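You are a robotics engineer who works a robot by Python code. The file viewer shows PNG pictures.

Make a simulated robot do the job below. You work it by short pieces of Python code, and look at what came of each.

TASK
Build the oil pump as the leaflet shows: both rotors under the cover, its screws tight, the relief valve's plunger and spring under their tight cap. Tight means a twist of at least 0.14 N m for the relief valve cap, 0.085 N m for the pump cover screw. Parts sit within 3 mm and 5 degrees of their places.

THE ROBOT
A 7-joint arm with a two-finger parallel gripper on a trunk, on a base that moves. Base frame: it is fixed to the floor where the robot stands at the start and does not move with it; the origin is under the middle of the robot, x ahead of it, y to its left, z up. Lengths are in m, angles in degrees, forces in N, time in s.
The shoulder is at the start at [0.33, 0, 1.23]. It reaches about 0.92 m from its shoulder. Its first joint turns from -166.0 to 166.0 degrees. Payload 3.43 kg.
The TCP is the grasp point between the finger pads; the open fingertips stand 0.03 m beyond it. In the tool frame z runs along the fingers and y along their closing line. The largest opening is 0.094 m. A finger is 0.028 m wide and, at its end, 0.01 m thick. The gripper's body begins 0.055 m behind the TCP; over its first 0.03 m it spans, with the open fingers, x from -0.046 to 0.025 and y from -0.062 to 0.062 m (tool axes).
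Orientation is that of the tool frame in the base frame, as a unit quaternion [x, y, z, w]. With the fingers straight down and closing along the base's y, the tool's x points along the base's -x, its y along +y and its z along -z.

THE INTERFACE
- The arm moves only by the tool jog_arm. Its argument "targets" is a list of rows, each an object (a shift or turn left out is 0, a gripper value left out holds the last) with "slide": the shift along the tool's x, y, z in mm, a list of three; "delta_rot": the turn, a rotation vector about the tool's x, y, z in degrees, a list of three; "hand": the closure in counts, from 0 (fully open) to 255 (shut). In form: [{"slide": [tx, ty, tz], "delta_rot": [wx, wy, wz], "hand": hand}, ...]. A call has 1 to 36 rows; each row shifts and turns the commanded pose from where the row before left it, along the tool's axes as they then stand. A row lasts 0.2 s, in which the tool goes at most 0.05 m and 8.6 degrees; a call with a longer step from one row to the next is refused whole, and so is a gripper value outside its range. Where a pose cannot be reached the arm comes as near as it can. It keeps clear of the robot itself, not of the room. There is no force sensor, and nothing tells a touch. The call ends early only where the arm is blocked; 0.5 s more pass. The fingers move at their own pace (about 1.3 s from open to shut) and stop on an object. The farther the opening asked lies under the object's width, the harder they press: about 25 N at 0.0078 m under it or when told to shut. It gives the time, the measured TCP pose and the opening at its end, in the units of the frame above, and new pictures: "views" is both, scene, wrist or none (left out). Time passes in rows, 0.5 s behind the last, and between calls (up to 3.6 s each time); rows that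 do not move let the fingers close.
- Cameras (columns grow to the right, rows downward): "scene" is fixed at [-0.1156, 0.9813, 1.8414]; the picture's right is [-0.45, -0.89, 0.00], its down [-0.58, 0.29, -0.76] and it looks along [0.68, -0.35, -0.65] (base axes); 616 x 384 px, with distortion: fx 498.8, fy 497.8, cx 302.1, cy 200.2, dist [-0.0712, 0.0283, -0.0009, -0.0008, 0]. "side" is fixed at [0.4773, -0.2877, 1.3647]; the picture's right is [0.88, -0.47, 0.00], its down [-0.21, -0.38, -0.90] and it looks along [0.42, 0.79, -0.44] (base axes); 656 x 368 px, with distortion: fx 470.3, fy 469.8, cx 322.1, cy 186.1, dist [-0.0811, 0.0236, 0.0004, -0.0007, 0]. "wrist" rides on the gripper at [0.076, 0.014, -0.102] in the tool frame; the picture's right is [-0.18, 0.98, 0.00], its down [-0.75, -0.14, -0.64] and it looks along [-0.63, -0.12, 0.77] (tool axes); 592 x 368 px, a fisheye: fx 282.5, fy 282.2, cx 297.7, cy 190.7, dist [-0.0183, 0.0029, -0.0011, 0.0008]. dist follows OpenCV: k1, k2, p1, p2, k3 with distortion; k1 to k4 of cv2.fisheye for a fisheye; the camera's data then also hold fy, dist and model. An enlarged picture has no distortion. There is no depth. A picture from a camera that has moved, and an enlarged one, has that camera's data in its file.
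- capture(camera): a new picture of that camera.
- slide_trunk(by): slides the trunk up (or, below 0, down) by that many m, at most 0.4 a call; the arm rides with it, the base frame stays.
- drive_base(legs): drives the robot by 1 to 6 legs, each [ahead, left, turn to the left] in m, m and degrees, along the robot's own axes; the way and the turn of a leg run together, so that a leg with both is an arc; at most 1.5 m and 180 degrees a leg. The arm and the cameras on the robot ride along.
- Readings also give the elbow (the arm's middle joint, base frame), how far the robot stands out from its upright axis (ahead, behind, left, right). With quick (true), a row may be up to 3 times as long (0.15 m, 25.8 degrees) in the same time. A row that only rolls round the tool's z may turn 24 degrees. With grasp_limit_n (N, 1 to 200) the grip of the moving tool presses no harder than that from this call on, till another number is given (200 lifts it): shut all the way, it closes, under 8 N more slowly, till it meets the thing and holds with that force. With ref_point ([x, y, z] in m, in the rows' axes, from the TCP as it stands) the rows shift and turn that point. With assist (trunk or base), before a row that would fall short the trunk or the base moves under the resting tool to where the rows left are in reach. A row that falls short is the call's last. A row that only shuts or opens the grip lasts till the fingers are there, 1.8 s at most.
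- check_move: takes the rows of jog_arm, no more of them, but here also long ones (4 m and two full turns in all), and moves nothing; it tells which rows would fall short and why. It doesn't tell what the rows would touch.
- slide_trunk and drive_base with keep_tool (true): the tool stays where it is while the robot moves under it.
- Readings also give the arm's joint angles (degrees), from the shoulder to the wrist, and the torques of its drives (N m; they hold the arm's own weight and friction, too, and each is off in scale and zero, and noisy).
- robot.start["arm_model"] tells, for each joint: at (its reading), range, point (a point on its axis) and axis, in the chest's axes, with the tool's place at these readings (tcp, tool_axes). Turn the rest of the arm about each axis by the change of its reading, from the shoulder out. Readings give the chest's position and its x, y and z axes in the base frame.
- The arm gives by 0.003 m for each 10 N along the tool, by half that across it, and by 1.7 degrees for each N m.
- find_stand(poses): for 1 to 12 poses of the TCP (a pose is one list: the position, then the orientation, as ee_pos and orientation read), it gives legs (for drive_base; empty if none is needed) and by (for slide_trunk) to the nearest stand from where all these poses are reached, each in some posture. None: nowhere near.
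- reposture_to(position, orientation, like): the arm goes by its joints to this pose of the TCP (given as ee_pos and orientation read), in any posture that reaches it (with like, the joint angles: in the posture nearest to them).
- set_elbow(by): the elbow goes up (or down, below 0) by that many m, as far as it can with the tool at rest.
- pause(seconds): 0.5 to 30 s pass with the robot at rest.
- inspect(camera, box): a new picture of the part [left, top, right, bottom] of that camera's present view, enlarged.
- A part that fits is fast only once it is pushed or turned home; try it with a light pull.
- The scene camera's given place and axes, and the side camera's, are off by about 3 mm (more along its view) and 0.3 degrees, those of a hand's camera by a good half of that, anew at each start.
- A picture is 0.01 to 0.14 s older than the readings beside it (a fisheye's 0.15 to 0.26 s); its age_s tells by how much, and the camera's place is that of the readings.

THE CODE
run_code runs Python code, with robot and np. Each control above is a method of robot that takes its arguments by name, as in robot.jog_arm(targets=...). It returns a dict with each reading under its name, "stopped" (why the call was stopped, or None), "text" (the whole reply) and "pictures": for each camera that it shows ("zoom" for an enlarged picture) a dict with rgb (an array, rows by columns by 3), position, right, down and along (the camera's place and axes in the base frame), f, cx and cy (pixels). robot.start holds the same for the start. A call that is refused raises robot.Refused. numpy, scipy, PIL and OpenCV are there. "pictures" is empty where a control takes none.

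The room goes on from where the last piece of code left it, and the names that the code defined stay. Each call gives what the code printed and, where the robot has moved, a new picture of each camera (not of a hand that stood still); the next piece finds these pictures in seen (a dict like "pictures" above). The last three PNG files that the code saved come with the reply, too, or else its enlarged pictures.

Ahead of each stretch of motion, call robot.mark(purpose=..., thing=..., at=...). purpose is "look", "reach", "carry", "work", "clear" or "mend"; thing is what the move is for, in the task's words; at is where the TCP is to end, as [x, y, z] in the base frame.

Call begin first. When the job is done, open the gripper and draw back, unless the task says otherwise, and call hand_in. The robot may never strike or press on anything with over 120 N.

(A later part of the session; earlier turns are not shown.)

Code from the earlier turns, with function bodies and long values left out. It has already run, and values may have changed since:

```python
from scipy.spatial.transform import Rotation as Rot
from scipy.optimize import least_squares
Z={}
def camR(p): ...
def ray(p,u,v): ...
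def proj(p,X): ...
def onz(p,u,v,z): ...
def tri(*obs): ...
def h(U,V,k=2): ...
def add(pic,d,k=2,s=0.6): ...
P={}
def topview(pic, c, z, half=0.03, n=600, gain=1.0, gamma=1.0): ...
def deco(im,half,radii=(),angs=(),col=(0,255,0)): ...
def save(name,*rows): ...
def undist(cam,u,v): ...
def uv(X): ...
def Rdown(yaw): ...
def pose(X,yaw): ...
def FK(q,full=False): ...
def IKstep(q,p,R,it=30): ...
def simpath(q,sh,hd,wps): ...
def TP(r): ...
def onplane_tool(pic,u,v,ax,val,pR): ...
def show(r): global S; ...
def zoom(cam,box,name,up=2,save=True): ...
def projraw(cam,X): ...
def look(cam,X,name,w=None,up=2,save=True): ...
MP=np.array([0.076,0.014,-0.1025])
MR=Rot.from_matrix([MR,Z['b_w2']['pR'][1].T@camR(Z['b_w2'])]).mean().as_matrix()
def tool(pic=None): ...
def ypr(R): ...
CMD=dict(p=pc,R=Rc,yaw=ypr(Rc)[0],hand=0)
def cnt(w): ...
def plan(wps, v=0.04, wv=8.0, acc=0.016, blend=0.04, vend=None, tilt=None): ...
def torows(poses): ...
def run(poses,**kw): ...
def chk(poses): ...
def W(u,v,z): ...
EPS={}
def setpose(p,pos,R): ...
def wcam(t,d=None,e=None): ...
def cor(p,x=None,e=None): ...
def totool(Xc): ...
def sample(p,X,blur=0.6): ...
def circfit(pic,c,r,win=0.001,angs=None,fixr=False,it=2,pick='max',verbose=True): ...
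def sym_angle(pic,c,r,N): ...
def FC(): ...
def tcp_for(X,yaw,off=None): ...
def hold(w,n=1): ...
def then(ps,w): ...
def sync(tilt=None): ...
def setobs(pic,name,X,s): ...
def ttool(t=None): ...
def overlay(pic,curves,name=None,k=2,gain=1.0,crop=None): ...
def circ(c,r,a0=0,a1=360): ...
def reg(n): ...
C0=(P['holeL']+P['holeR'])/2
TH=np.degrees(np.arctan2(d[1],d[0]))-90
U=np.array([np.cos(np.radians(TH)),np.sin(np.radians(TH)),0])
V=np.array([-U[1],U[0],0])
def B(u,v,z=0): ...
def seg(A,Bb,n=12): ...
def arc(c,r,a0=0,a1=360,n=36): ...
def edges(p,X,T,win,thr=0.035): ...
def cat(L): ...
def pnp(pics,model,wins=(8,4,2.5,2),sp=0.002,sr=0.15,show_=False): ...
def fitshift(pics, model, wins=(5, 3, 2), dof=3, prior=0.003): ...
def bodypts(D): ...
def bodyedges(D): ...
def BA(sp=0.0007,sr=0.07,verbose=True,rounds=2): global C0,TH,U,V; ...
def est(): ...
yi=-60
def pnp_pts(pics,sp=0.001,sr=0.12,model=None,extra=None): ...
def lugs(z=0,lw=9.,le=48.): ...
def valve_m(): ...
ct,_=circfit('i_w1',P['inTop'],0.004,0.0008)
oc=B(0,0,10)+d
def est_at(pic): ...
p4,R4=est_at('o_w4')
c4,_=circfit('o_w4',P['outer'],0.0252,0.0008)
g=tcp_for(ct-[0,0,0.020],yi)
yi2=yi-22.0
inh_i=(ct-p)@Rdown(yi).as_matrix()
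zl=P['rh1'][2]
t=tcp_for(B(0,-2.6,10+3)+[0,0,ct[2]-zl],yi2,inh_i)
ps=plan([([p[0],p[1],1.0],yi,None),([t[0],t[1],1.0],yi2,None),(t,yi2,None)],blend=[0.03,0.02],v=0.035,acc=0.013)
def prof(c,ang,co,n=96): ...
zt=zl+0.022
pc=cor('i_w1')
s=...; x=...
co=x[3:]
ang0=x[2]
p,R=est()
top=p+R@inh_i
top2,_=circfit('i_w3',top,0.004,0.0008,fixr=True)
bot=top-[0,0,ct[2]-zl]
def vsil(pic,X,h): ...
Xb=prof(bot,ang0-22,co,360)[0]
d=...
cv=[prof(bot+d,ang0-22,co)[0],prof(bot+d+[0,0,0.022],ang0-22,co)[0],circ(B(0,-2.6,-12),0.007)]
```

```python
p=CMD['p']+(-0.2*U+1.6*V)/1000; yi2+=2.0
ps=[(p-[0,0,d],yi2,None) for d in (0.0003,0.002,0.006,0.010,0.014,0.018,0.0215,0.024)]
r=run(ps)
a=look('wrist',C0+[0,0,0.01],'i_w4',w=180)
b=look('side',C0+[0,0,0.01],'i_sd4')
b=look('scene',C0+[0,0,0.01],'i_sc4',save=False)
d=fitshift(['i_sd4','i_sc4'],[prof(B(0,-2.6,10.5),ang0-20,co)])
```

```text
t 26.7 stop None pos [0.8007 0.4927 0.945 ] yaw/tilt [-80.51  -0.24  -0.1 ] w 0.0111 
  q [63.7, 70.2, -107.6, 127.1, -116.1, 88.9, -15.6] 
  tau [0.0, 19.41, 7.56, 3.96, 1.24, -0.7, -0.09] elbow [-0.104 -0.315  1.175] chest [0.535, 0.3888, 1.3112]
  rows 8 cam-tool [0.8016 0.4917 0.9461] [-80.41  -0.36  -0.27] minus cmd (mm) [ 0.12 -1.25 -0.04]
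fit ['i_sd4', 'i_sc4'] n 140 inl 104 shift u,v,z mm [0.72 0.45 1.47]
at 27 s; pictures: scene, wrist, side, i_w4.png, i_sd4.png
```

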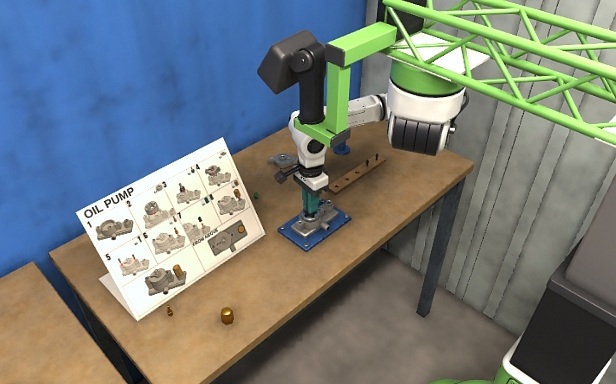

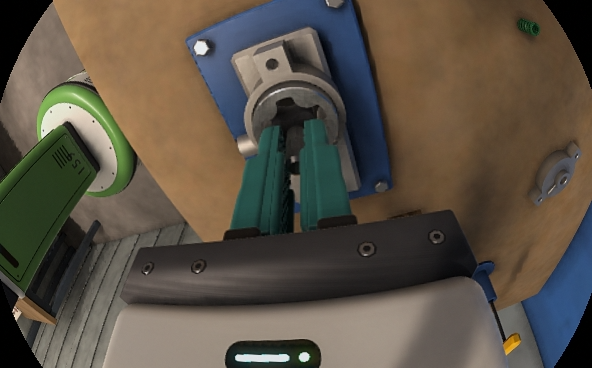

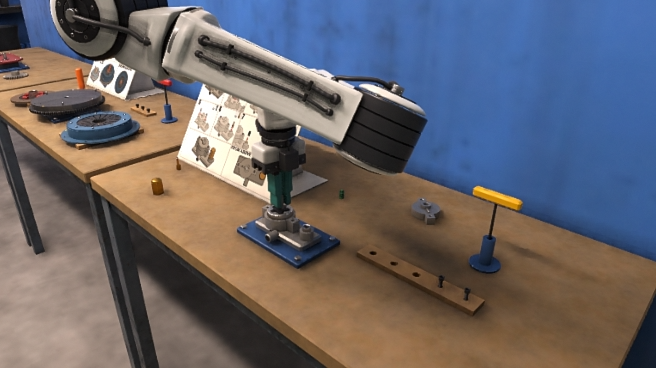

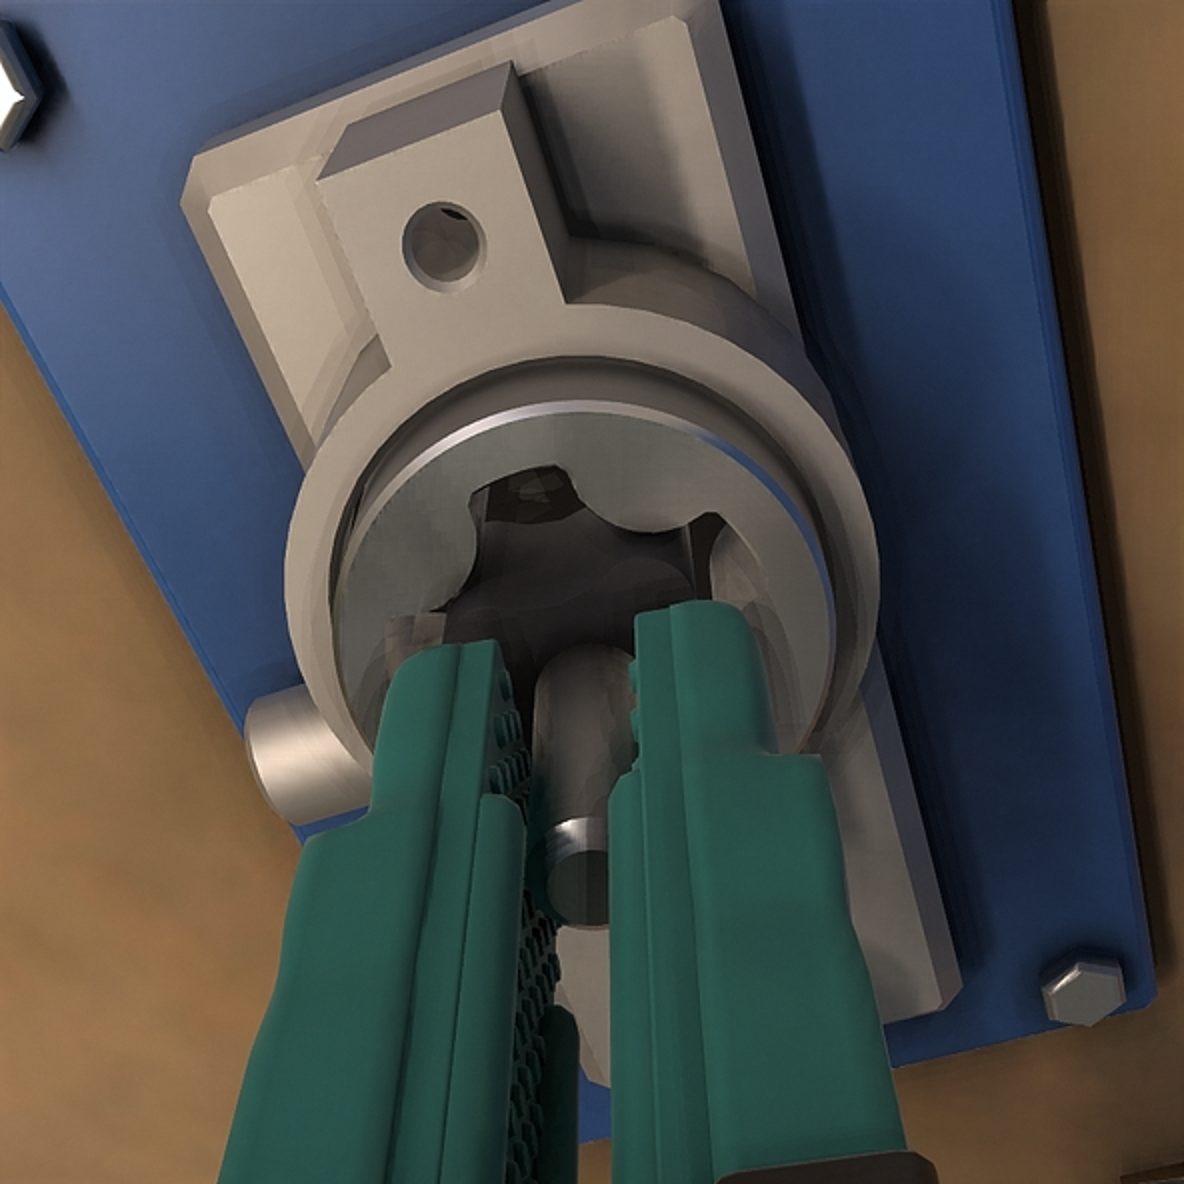

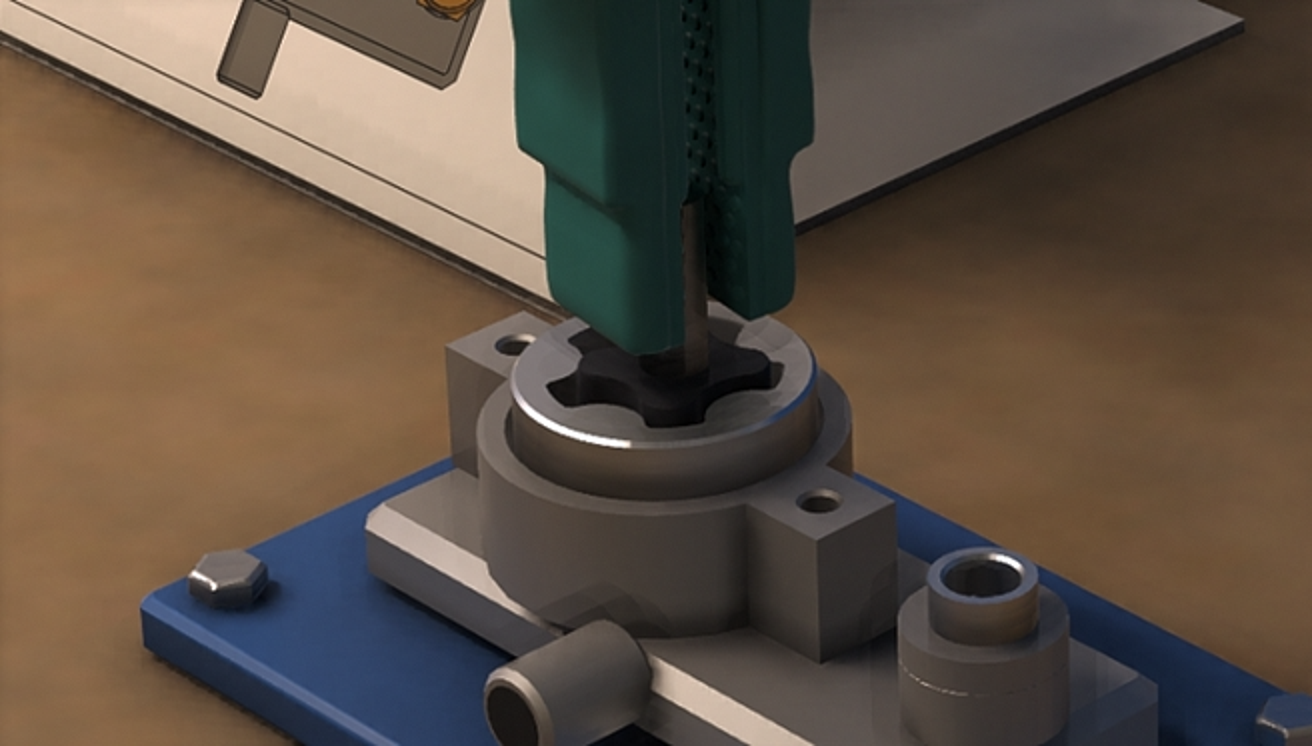

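```python
p=CMD['p']-[0,0,0.0025]-0.0003*U
r=run([(p,yi2,None),(p,yi2,None),(p,yi2,0.028)])
cc=(P['covA']+P['covB'])/2; d=P['covB']-P['covA']; yc=np.degrees(np.arctan2(d[1],d[0])); print(cc,yc,np.linalg.norm(d))
t=tcp_for(cc+[0,0,0.016],yc)
ps=plan([([p[0],p[1],1.0],yi2,0.04),([t[0]-0.02,t[1]+0.004,0.97],yc,0.082),(t,yc,0.082)],blend=[0.022,0.06],v=0.04,acc=0.014)
chk(ps)
# look ahead: the pick and the place
ps2=ps+[(t-[0,0,0.03],yc,None),([t[0],t[1],1.0],yc,None),(B(0,0,110),-180,None),(B(0,0,100),TH-270,None),(B(0,0,34),TH-270,None)]
chk(ps2)
```

```text
t 27.7 stop None pos [0.8019 0.4926 0.9424] yaw/tilt [-80.43   0.07   0.09] w 0.0283 
  q [63.9, 70.0, -107.9, 126.9, -116.6, 88.3, -15.8] 
  tau [1.41, 18.28, 6.65, 3.91, 1.19, -0.25, -0.13] elbow [-0.104 -0.317  1.176] chest [0.5349, 0.3889, 1.3111]
  rows 3 cam-tool [0.8025 0.4939 0.9431] [-80.37   0.13   0.13] minus cmd (mm) [ 1.32  1.02 -0.59]
[1.1273 0.4222 0.8563] -115.54963621146602 0.07811053928100137
13 every row is in reach
18 every row is in reach
at 28 s; pictures: scene, wrist, side
```

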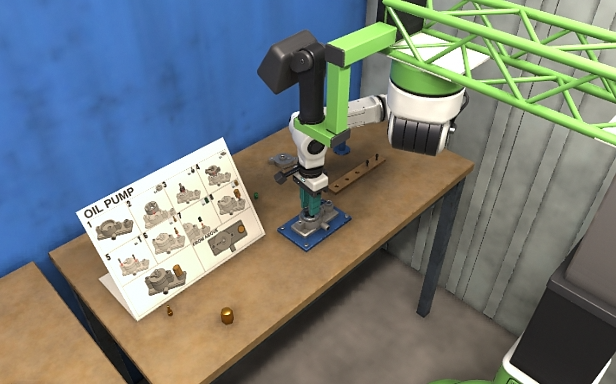

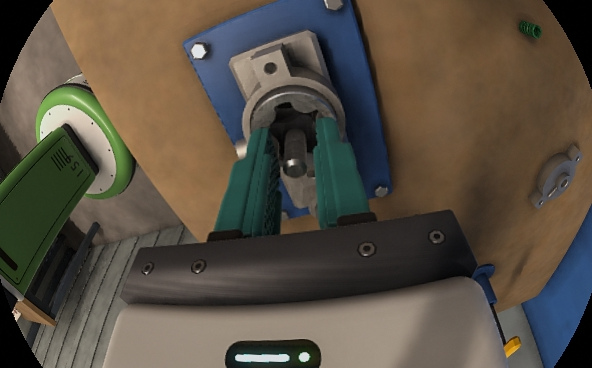

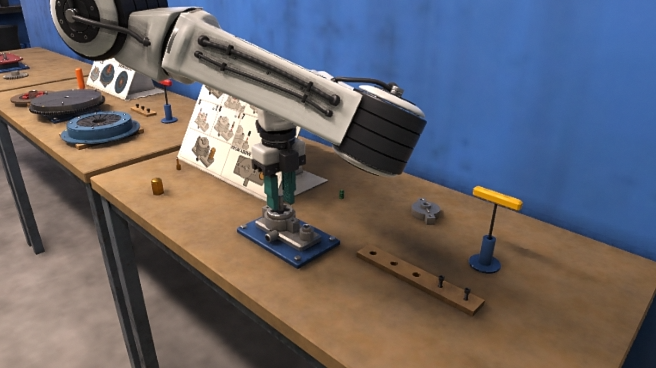

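```python
robot.mark(purpose='reach',thing='pump cover',at=list(t-[0,0,0.028]))
r=run(ps)
a=look('wrist',cc,'c_w1',w=200)
b=look('side',C0+[0,0,0.01],'i_sd5')
b=look('scene',C0+[0,0,0.01],'i_sc5')
d=fitshift(['i_sd5','i_sc5'],[prof(B(0,-2.6,10),ang0-20,co)])
d=fitshift(['i_sd5','i_sc5'],[arc(B(0,0,10),0.0252,n=72)])
d=fitshift(['i_sd5','i_sc5'],[arc(B(0,-2.6,44),0.004,n=36)]); shaftTop=B(0,-2.6,44)+d
```

```text
t 30.9 stop None pos [1.1277 0.4219 0.8999] yaw/tilt [-115.89   -0.1    -0.06] w 0.082 
  q [46.9, 70.6, -91.4, 55.3, -105.4, 78.1, -36.5] 
  tau [0.0, 30.43, 7.33, 2.51, 1.46, -0.31, -0.08] elbow [-0.021 -0.25   1.184] chest [0.535, 0.3892, 1.309]
  rows 13 cam-tool [1.1286 0.4215 0.9002] [-115.97   -0.18   -0.06] minus cmd (mm) [ 0.17 -0.43 -1.95]
fit ['i_sd5', 'i_sc5'] n 163 inl 98 shift u,v,z mm [ 0.32 -0.01 -0.19]
fit ['i_sd5', 'i_sc5'] n 133 inl 121 shift u,v,z mm [ 0.32 -0.11  0.05]
fit ['i_sd5', 'i_sc5'] n 71 inl 69 shift u,v,z mm [ 0.41 -0.11  0.01]
at 31 s; pictures: scene, wrist, side, c_w1.png, i_sd5.png, i_sc5.png
```

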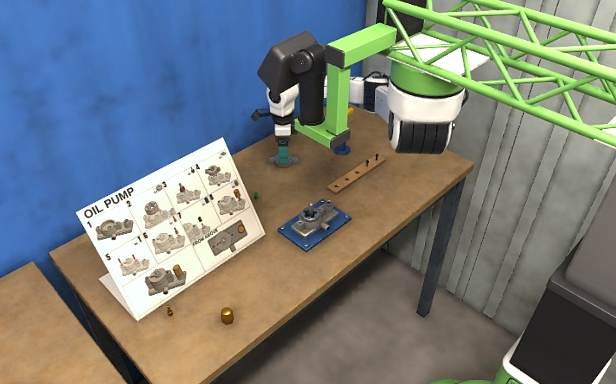

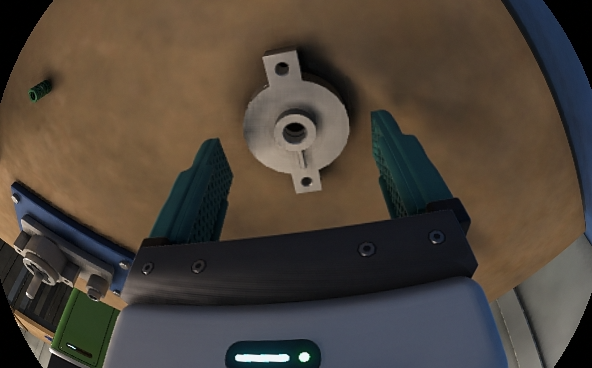

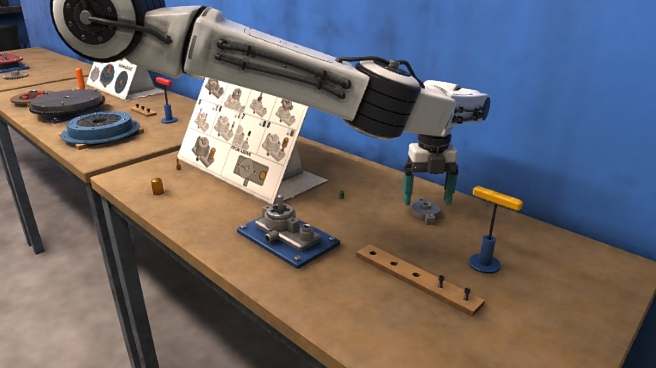

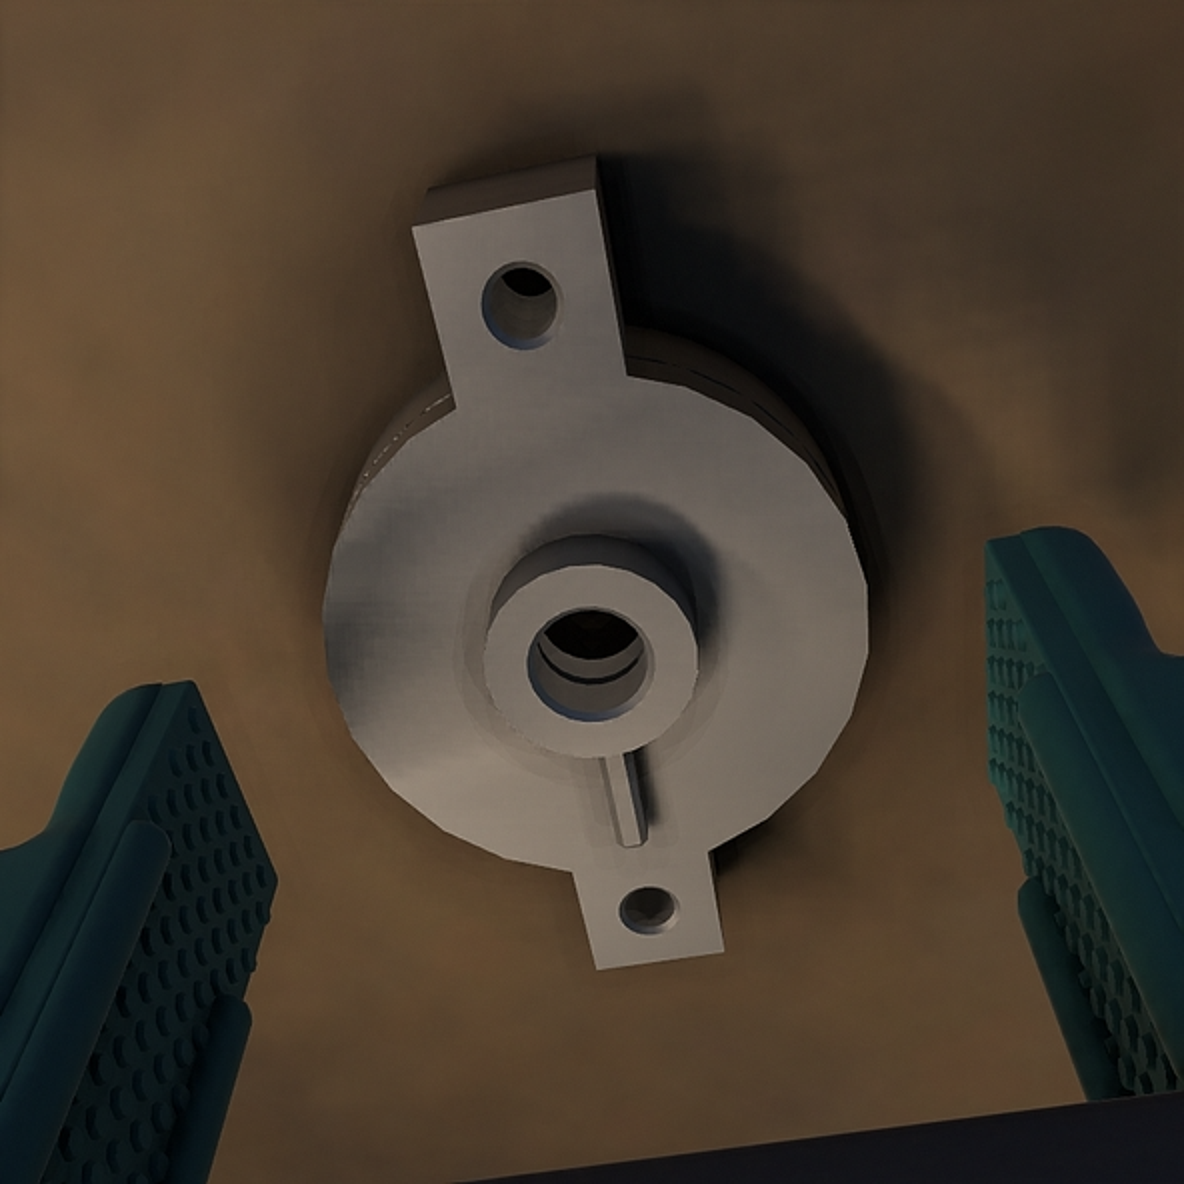

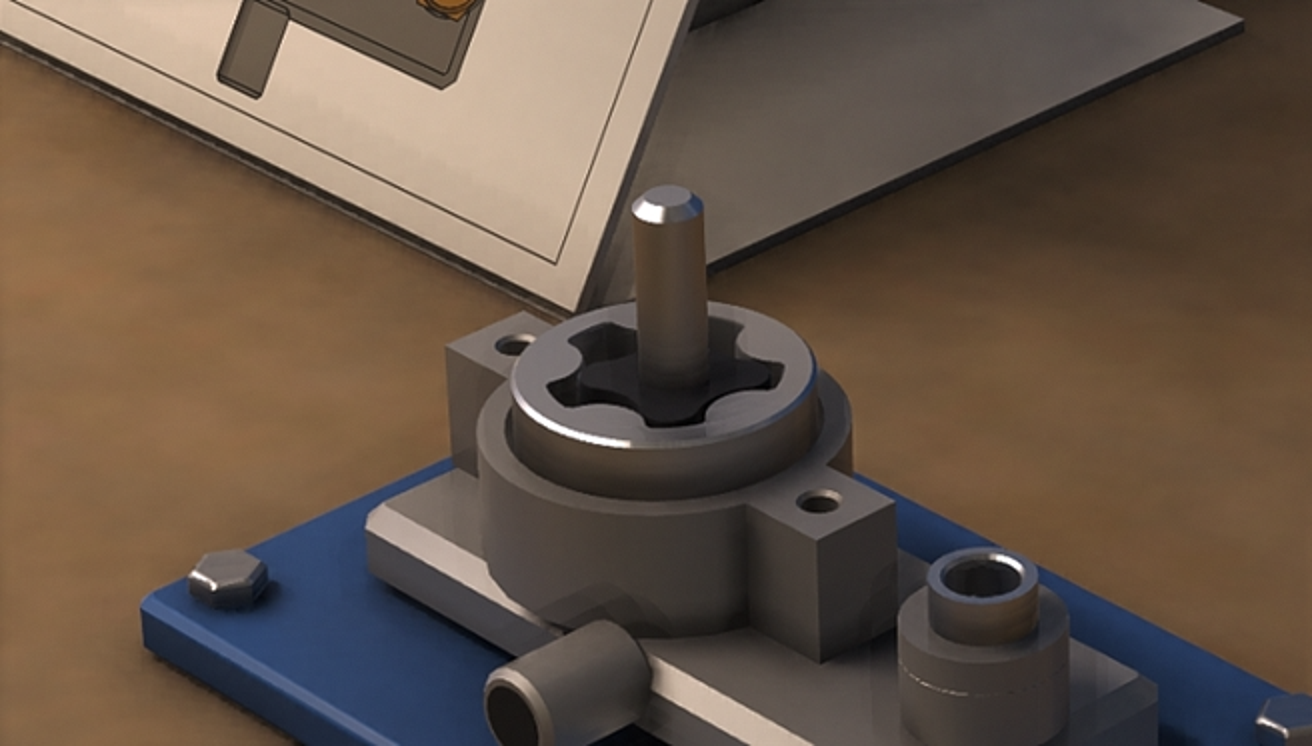

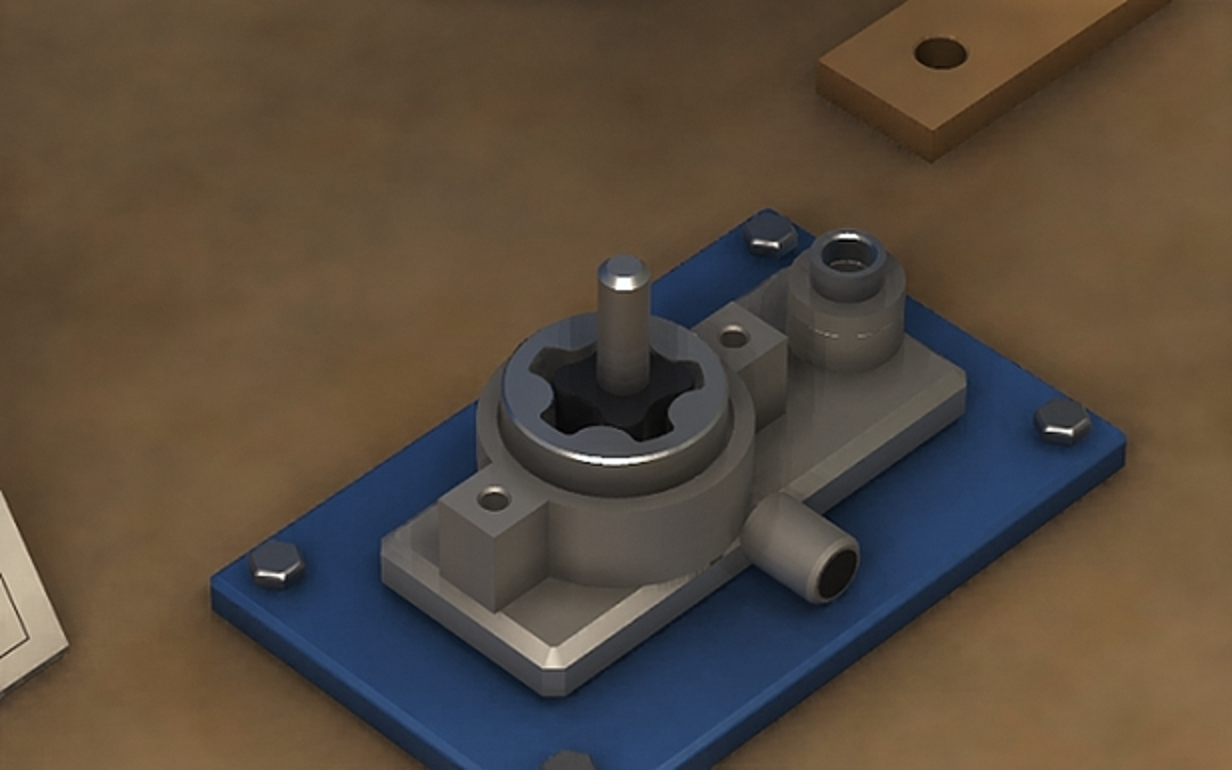

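```python
def larc(c,r,a0=0,a1=360,n=24):
    a=np.radians(np.linspace(a0,a1,n,endpoint=False)); return np.array(c,float)+r*np.c_[np.cos(a),np.sin(a),0*a],np.c_[-np.sin(a),np.cos(a),0*a]
def lseg(a,b,n=10): return seg(np.array(a,float),np.array(b,float),n)
def cover_m(bottom=False):
    # mm, origin in the middle of the top face, +y toward the rib
    L=[]
    for s in(1,-1): L+=[lseg((-9,s*31,0),(-9,s*48,0)),lseg((9,s*31,0),(9,s*48,0)),lseg((-9,s*48,0),(9,s*48,0)),larc((0,s*39,0),4.2,n=14)]
    L+=[larc((0,0,0),31.85,-70,72,20),larc((0,0,0),31.85,110,252,20),larc((0,-2.6,8),12,n=30),larc((0,-2.6,8),7.3,n=20)]
    return cat(L)
def fitpose(pics,model,c,ang,tilt=(0,0),wins=(10,5,3,2),st=0.01,sp=0.004,sa=3,quiet=False):
    X,T=model; x0=np.r_[c,np.radians([ang,*tilt])]; x=x0.copy(); sg=np.r_[[sp]*3,np.radians([sa,st,st])]
    RR=lambda x:Rot.from_euler('ZYX',x[3:]).as_matrix()
    for win in wins:
        D=[(cor(n),)+edges(cor(n),x[:3]+X@RR(x).T/1000,T@RR(x).T,win) for n in pics]
        def f(x):
            Y=x[:3]+X@RR(x).T/1000; d=np.concatenate([((proj(c,Y[ok])-q[ok])*nn[ok]).sum(1) for c,q,nn,ok in D])/(0.5*max(1,win/2))
            return np.r_[0.6*np.sign(d)*np.sqrt(np.log1p(d*d)),(x-x0)/sg]
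        s=least_squares(f,x,x_scale=[1e-3]*3+[1e-2]*3); x=s.x
    if not quiet: print('pose',pics,'n',len(s.fun)-6,'inl',int((np.abs(s.fun[:-6])<0.6).sum()),'c',np.round(x[:3],5),'body mm',np.round(bm(x[:3]),2),'ang',np.round(np.degrees(x[3:]),2))
    return x[:3],np.degrees(x[3:])
def bm(X): return (np.array(X)-C0)@np.c_[U,V,[0,0,1]]*1000
def place(model,c,a): return c+model@Rot.from_euler('ZYX',a,degrees=True).as_matrix().T/1000
reg('c_w1')
cA,aA=fitpose(['c_sc','c_sd'],cover_m(),cc,yc-90)
cB,aB=fitpose(['c_w1'],cover_m(),cc,yc-90)
p,R=est(); print('fingers minus cover',(p+R@FC()-cB)*1000,'yaw diff',ypr(R)[0]-90-aB[0])
save('t1',overlay('c_w1',[place(cover_m()[0],cB,aB)],gain=1.5))
```

```text
pose ['c_sc', 'c_sd'] n 356 inl 318 c [1.1273 0.4224 0.8561] body mm [ 289.95 -167.22  -35.1 ] ang [-205.64   -0.     -0.  ]
pose ['c_w1'] n 173 inl 141 c [1.1276 0.4227 0.8557] body mm [ 290.34 -167.01  -35.49] ang [-206.18    0.      0.  ]
fingers minus cover [-0.2168 -1.0255 14.59  ] yaw diff 0.2154284257997574
at 31 s; pictures: t1.png
```

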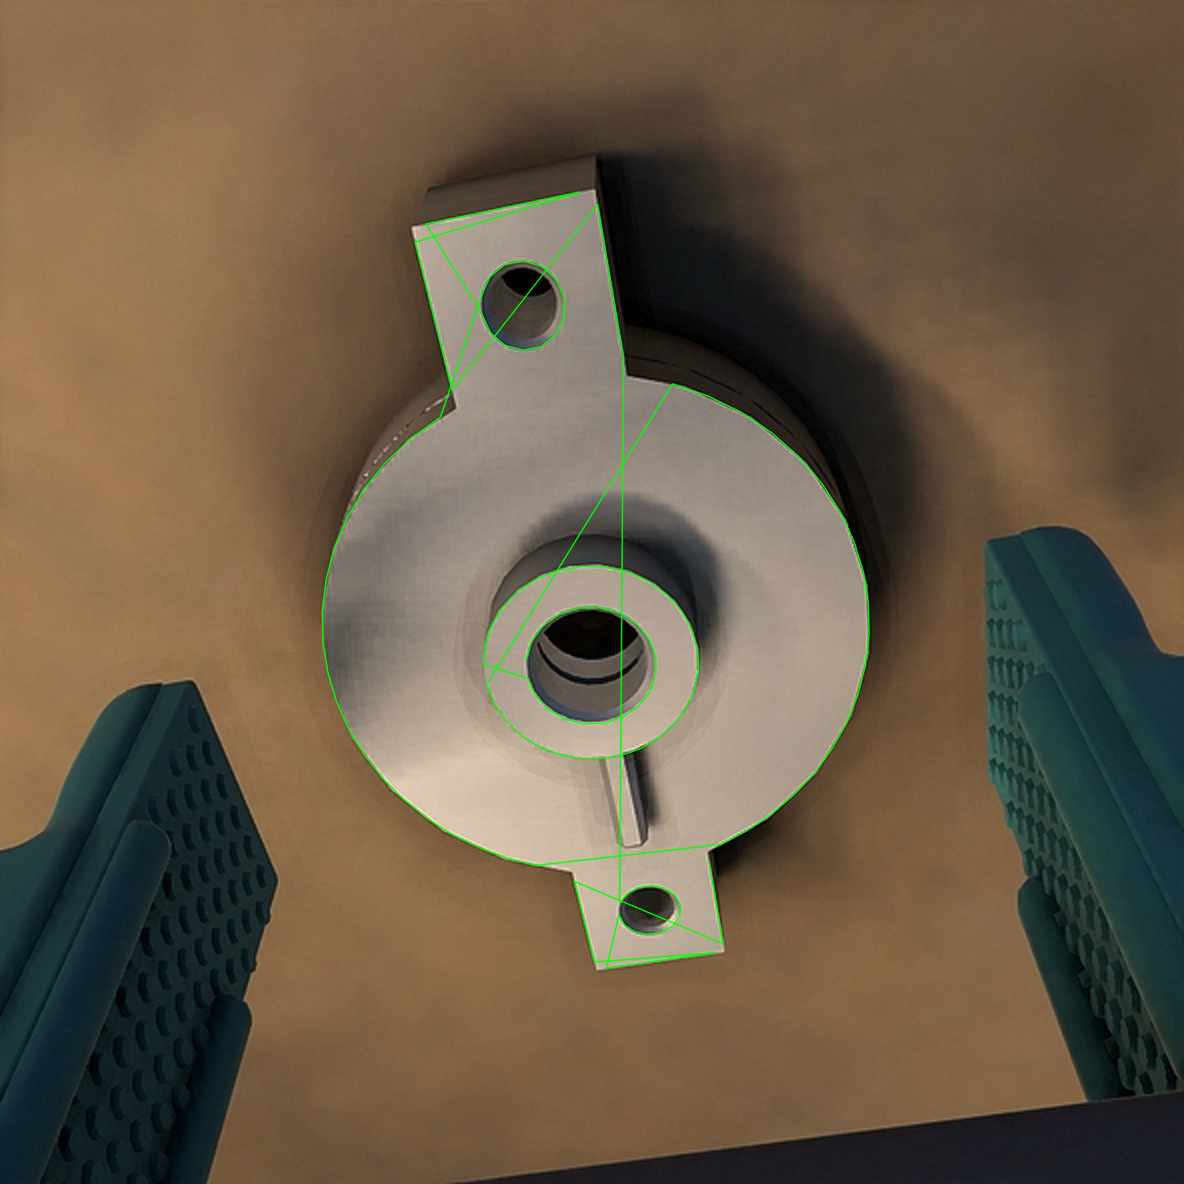

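```python
g=CMD['p']+np.array([0.0002,0.001,-0.0265])
ps=plan([(g,yc,0.076)],v=0.015,acc=0.007)
r=run(then(ps,0.0))
a=look('wrist',cc,'c_w2',w=220); reg('c_w2')
cB,aB=fitpose(['c_w2'],cover_m(),cB,aB[0],st=0.3)
p,R=est(); inh_c=(cB-p)@R; dyaw=aB[0]-ypr(R)[0]; print(inh_c*1000,dyaw)
```

```text
t 33.3 stop None pos [1.1284 0.4229 0.8746] yaw/tilt [-115.89   -0.13   -0.22] w 0.0634 
  q [45.1, 68.6, -91.8, 51.1, -105.9, 75.6, -38.5] 
  tau [0.71, 31.39, 6.56, 2.78, 1.1, -0.26, 0.0] elbow [-0.016 -0.239  1.175] chest [0.5349, 0.3893, 1.309]
  rows 5 cam-tool [1.1303 0.4228 0.8749] [-115.9    -0.18   -0.18] minus cmd (mm) [ 1.66 -0.09 -0.72]
pose ['c_w2'] n 167 inl 146 c [1.1287 0.4223 0.8569] body mm [ 291.28 -167.74  -34.28] ang [-205.63    0.06    0.25]
[-1.0914 -1.1523 17.9488] -89.72903839653551
at 33 s; pictures: scene, wrist, side, c_w2.png
```

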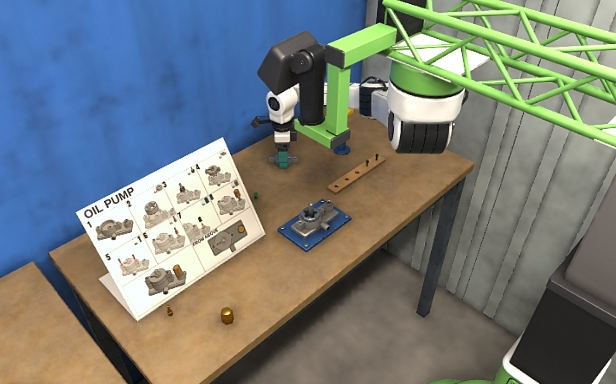

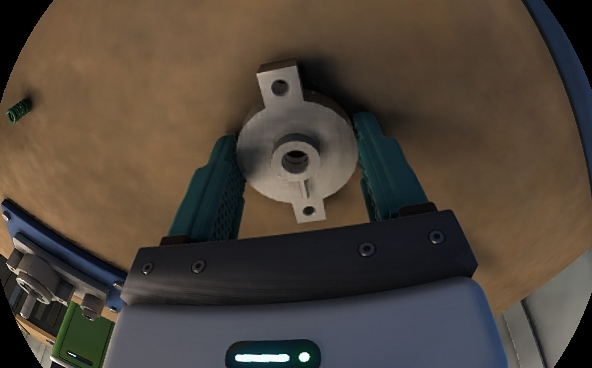

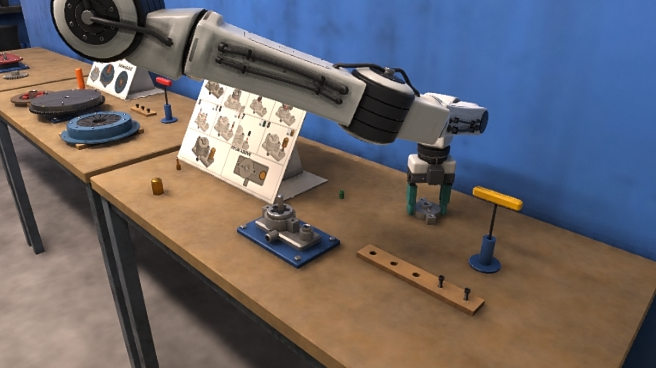

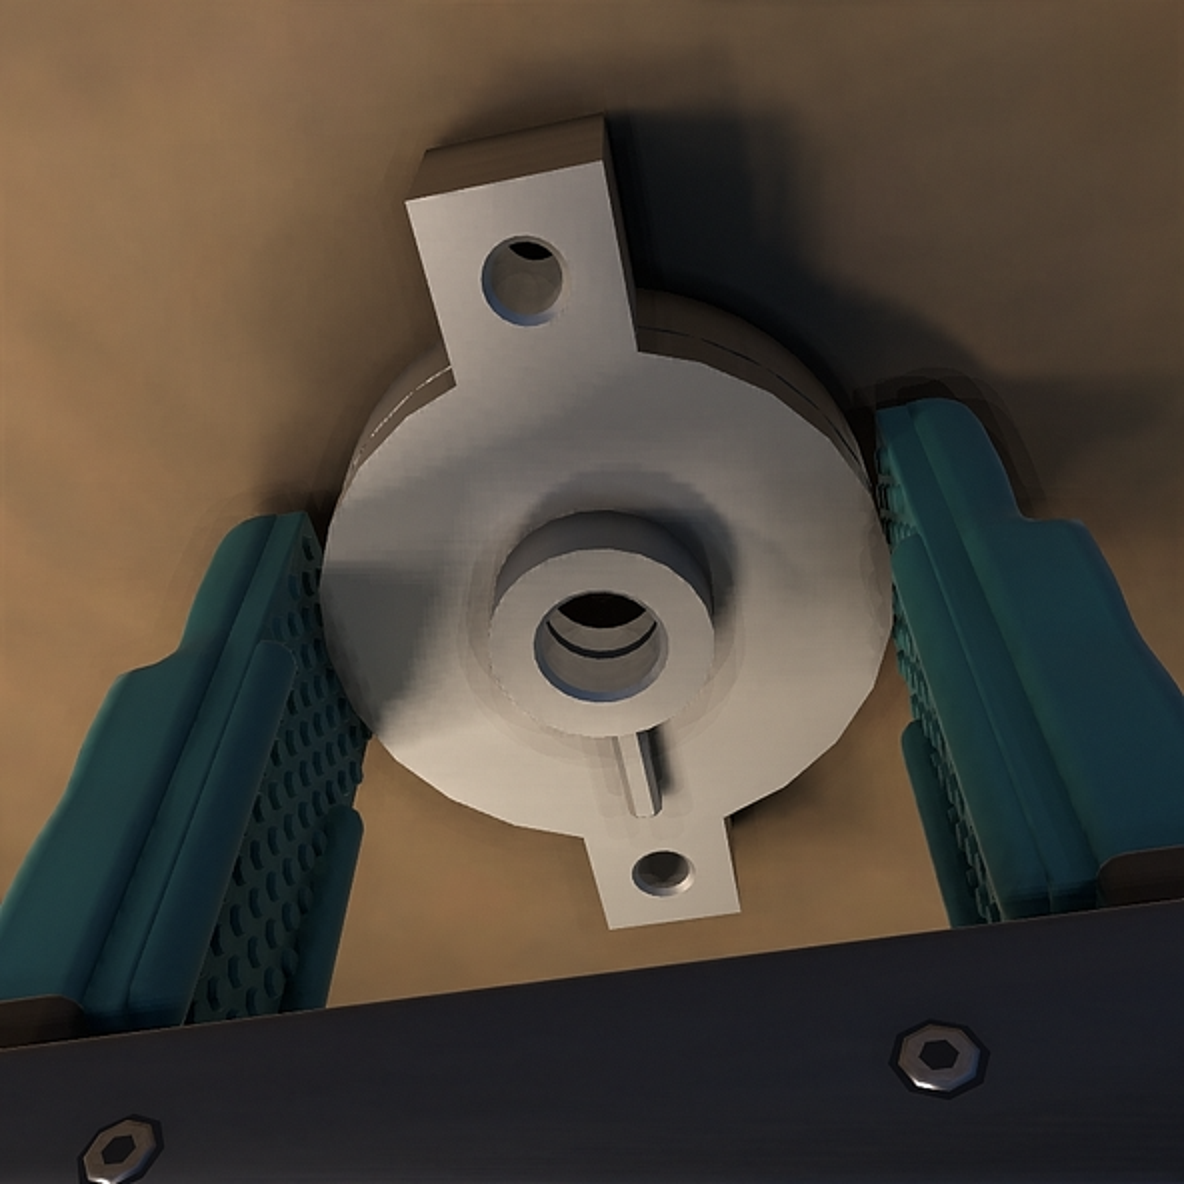

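```python
p=CMD['p'].copy(); yc2=TH-360-dyaw
t=tcp_for(B(0.2,0,60),yc2,inh_c); print(t,yc2)
ps=plan([([p[0]-0.005,p[1],0.93],yc-8,None),([p[0]-0.10,p[1]+0.02,0.995],yc-55,None),([t[0],t[1],0.998],yc2,None),(t,yc2,None)],blend=[0.03,0.06,0.02],v=0.04,wv=8.4,acc=0.013)
chk(ps)
robot.mark(purpose='carry',thing='pump cover',at=list(t-[0,0,0.043]))
r=run(ps)
a=look('wrist',C0+[0,0,0.035],'c_w3',w=240)
b=look('side',C0+[0,0,0.025],'c_sd3')
b=look('scene',C0+[0,0,0.025],'c_sc3')
```

```text
[0.7996 0.4922 0.9692] -252.5767450700138
20 every row is in reach
t 37.8 stop None pos [0.7991 0.4927 0.9686] yaw/tilt [107.09  -0.16  -0.02] w 0.0634 
  q [67.0, 62.5, -100.2, 129.9, -117.5, 100.0, 153.1] 
  tau [1.05, 17.94, 6.53, 3.44, 1.37, -0.19, -0.11] elbow [-0.125 -0.307  1.135] chest [0.5343, 0.3888, 1.3091]
  rows 20 cam-tool [0.7998 0.4915 0.9696] [107.19  -0.2   -0.04] minus cmd (mm) [ 0.14 -0.75  0.41]
at 38 s; pictures: scene, wrist, side, c_w3.png, c_sd3.png, c_sc3.png
```

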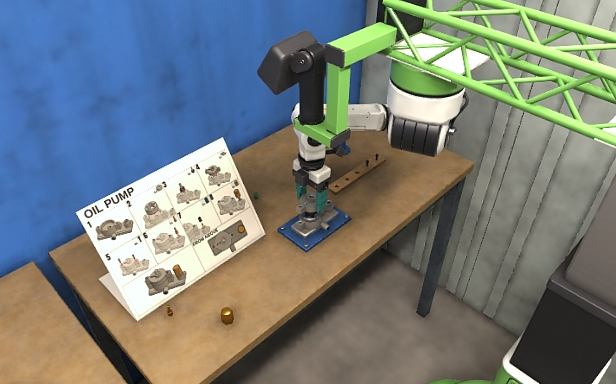

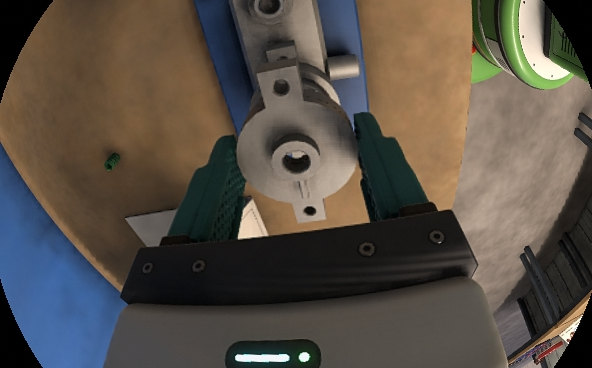

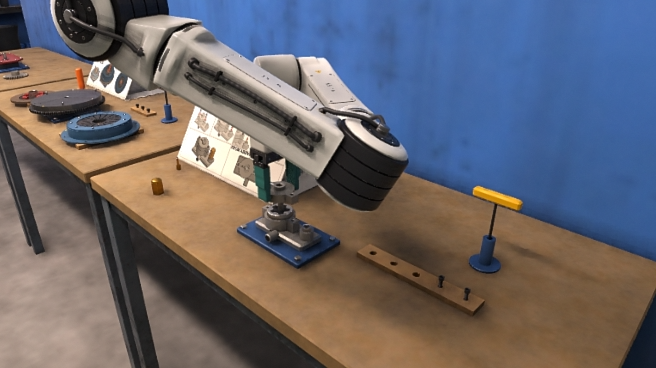

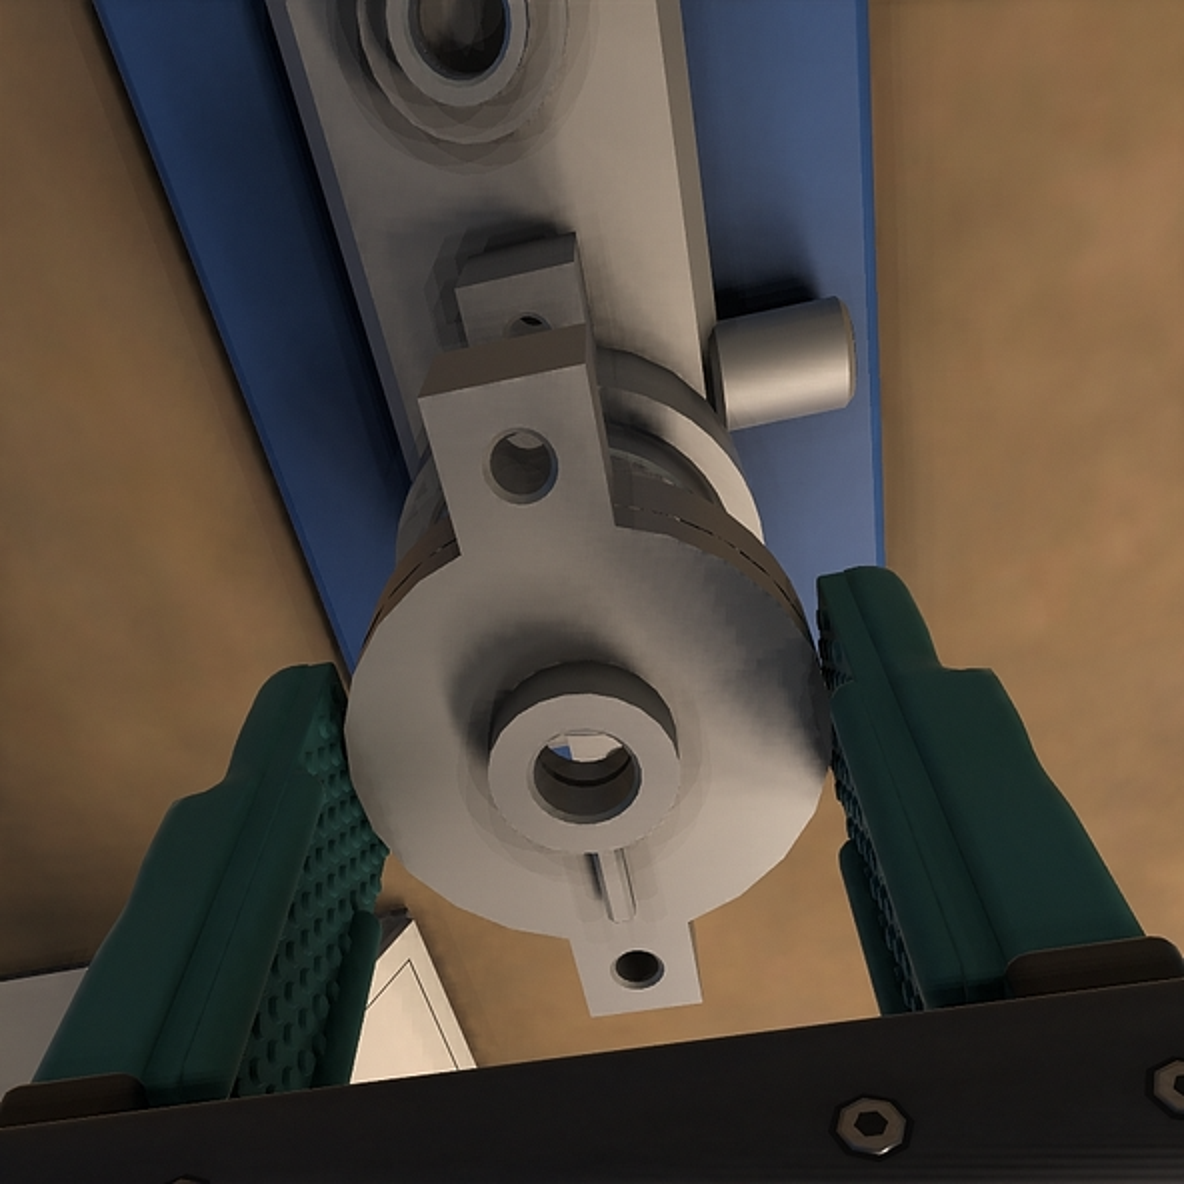

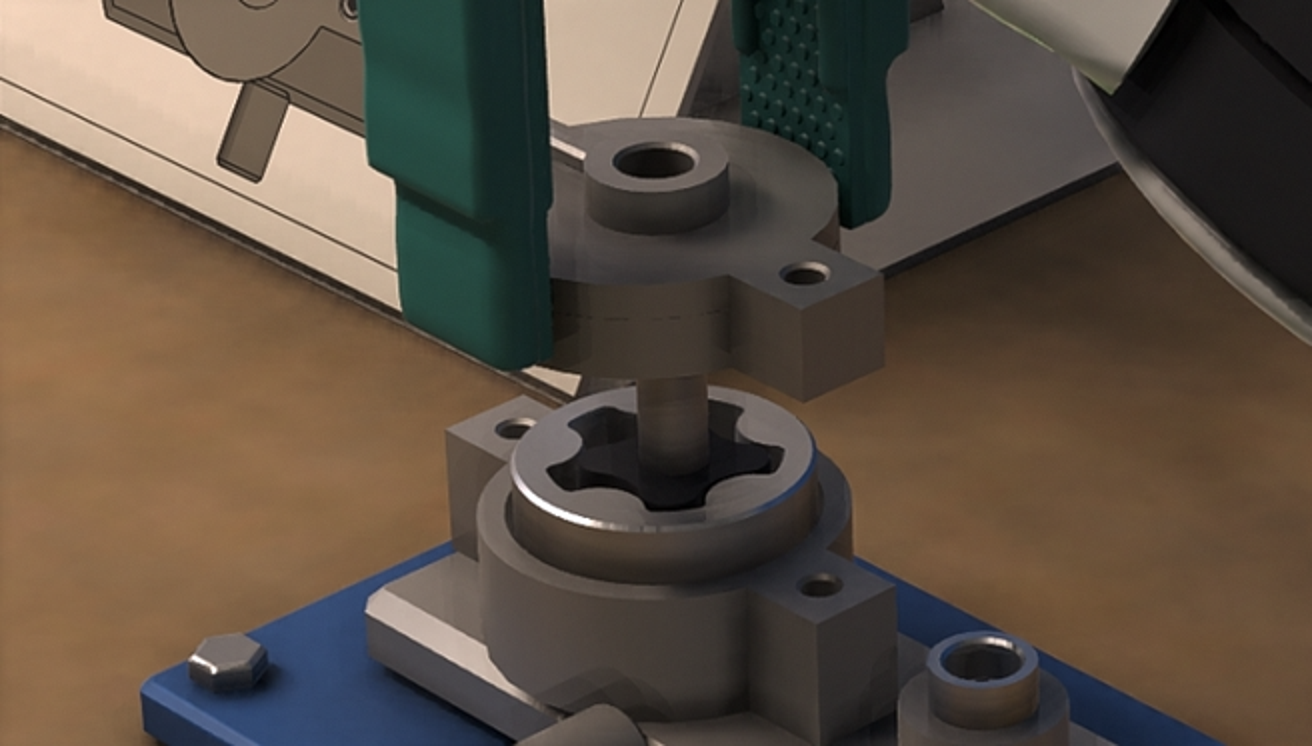

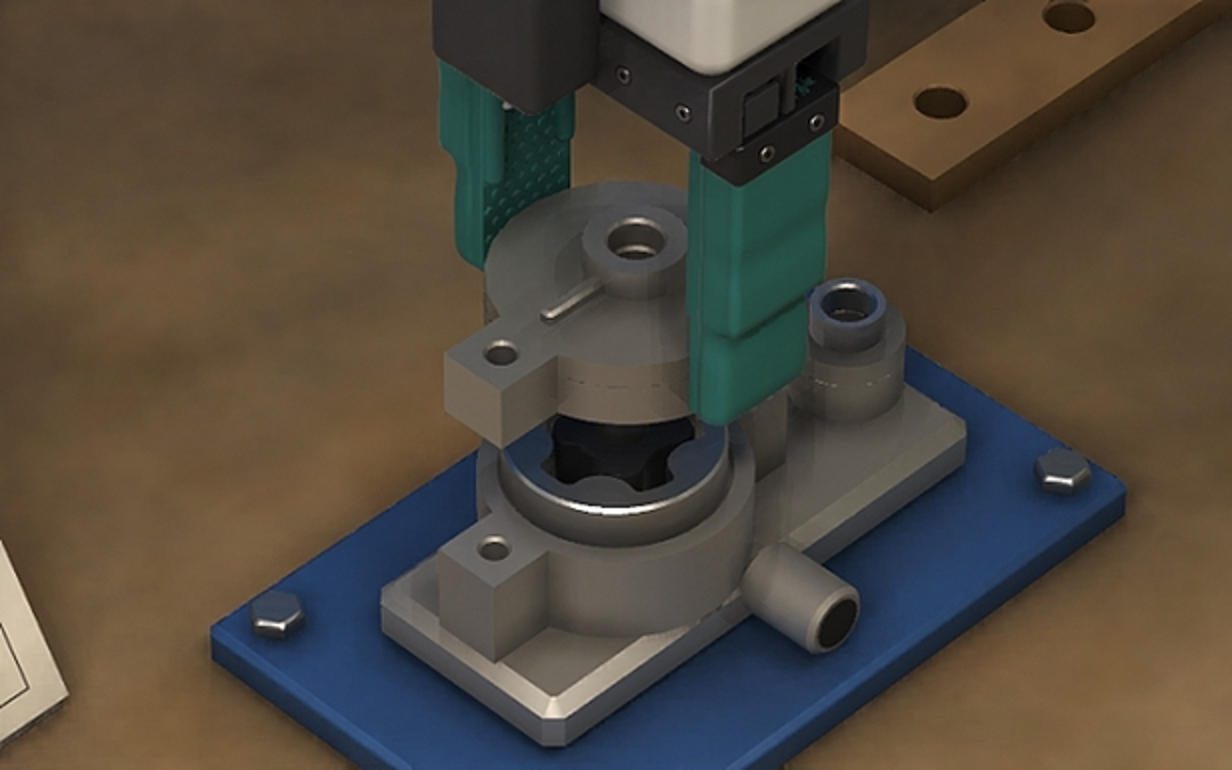

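```python
reg('c_w3')
c1,a1=fitpose(['c_sd3','c_sc3'],cover_m(),B(0,0,60),TH,st=0.5)
a=zoom('wrist',[210,0,380,150],'c_w3b',save=False)
pnp_pts(['c_w3','c_w3b'],model=[seg(B(-9,-48,0),B(9,-48,0),20),seg(B(-9,-40,0),B(-9,-48,0)),seg(B(9,-40,0),B(9,-48,0)),arc(B(0,-78,2),0.00895),arc(B(0,0,0),0.032,195,245,20)],sp=0.0012)
c2,a2=fitpose(['c_w3'],cover_m(),c1,TH,st=0.5)
p,R=est(); print('in hand',(c2-p)@R*1000,TH)
c3,a3=fitpose(['c_w3','c_sd3','c_sc3'],cover_m(),c1,TH,st=0.5)
```

```text
pose ['c_sd3', 'c_sc3'] n 207 inl 184 c [0.7988 0.4918 0.9506] body mm [-1.91 -1.23 59.38] ang [17.21  0.23 -0.02]
pnp ['c_w3', 'c_w3b'] n 182 rms 0.24 eps [-1.64 -1.04 -1.14] [-0.034  0.041 -0.083]
pose ['c_w3'] n 170 inl 156 c [0.7989 0.4919 0.9503] body mm [-1.74 -1.24 59.11] ang [17.39  0.24  0.33]
in hand [-1.1123 -1.1547 18.0658] 17.694216533450657
pose ['c_w3', 'c_sd3', 'c_sc3'] n 378 inl 322 c [0.7989 0.4918 0.9505] body mm [-1.78 -1.31 59.32] ang [17.36  0.26  0.07]
at 38 s; pictures: 181_zoom.png
```

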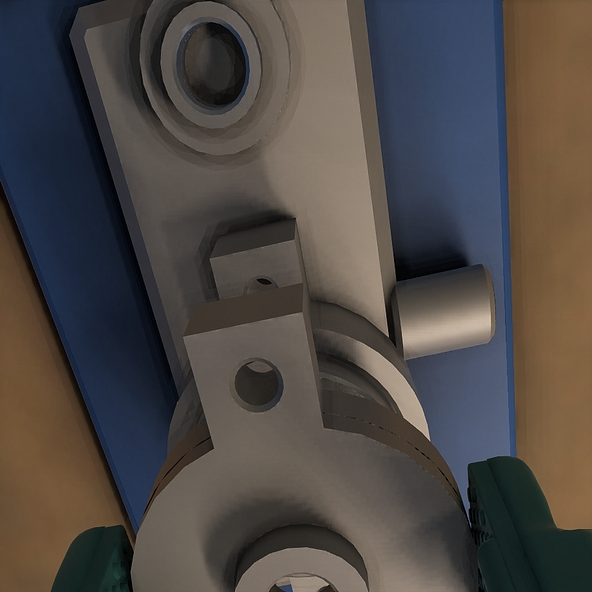

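```python
p=CMD['p']+(2.0*U+1.25*V)/1000; yc2+=0.35
ps=[(p-[0,0,d/1000],yc2,None) for d in (0.5,3,6,9,13,19,25,30,34,37.5,40,41.3)]
r=run(ps)
a=look('wrist',C0+[0,0,0.017],'c_w4',w=240); reg('c_w4')
b=look('side',C0+[0,0,0.01],'c_sd4')
b=look('scene',C0+[0,0,0.01],'c_sc4')
c1,a1=fitpose(['c_sd4','c_sc4'],cover_m(),B(0,0,18),TH,st=0.5,wins=(5,3,2))
```

```text
t 40.5 stop None pos [0.8009 0.495  0.9273] yaw/tilt [107.57  -0.09   0.07] w 0.0634 
  q [68.2, 60.6, -105.7, 126.2, -122.5, 95.6, 150.1] 
  tau [1.24, 18.01, 6.71, 4.29, 1.03, -0.31, -0.07] elbow [-0.136 -0.3    1.117] chest [0.5343, 0.3888, 1.309]
  rows 12 cam-tool [0.8009 0.4939 0.9272] [107.55  -0.25   0.03] minus cmd (mm) [-0.21 -0.15 -0.64]
pose ['c_sd4', 'c_sc4'] n 205 inl 169 c [0.8012 0.4937 0.9084] body mm [ 0.95 -0.17 17.18] ang [17.74  0.32 -0.24]
at 41 s; pictures: scene, wrist, side, c_w4.png, c_sd4.png, c_sc4.png
```

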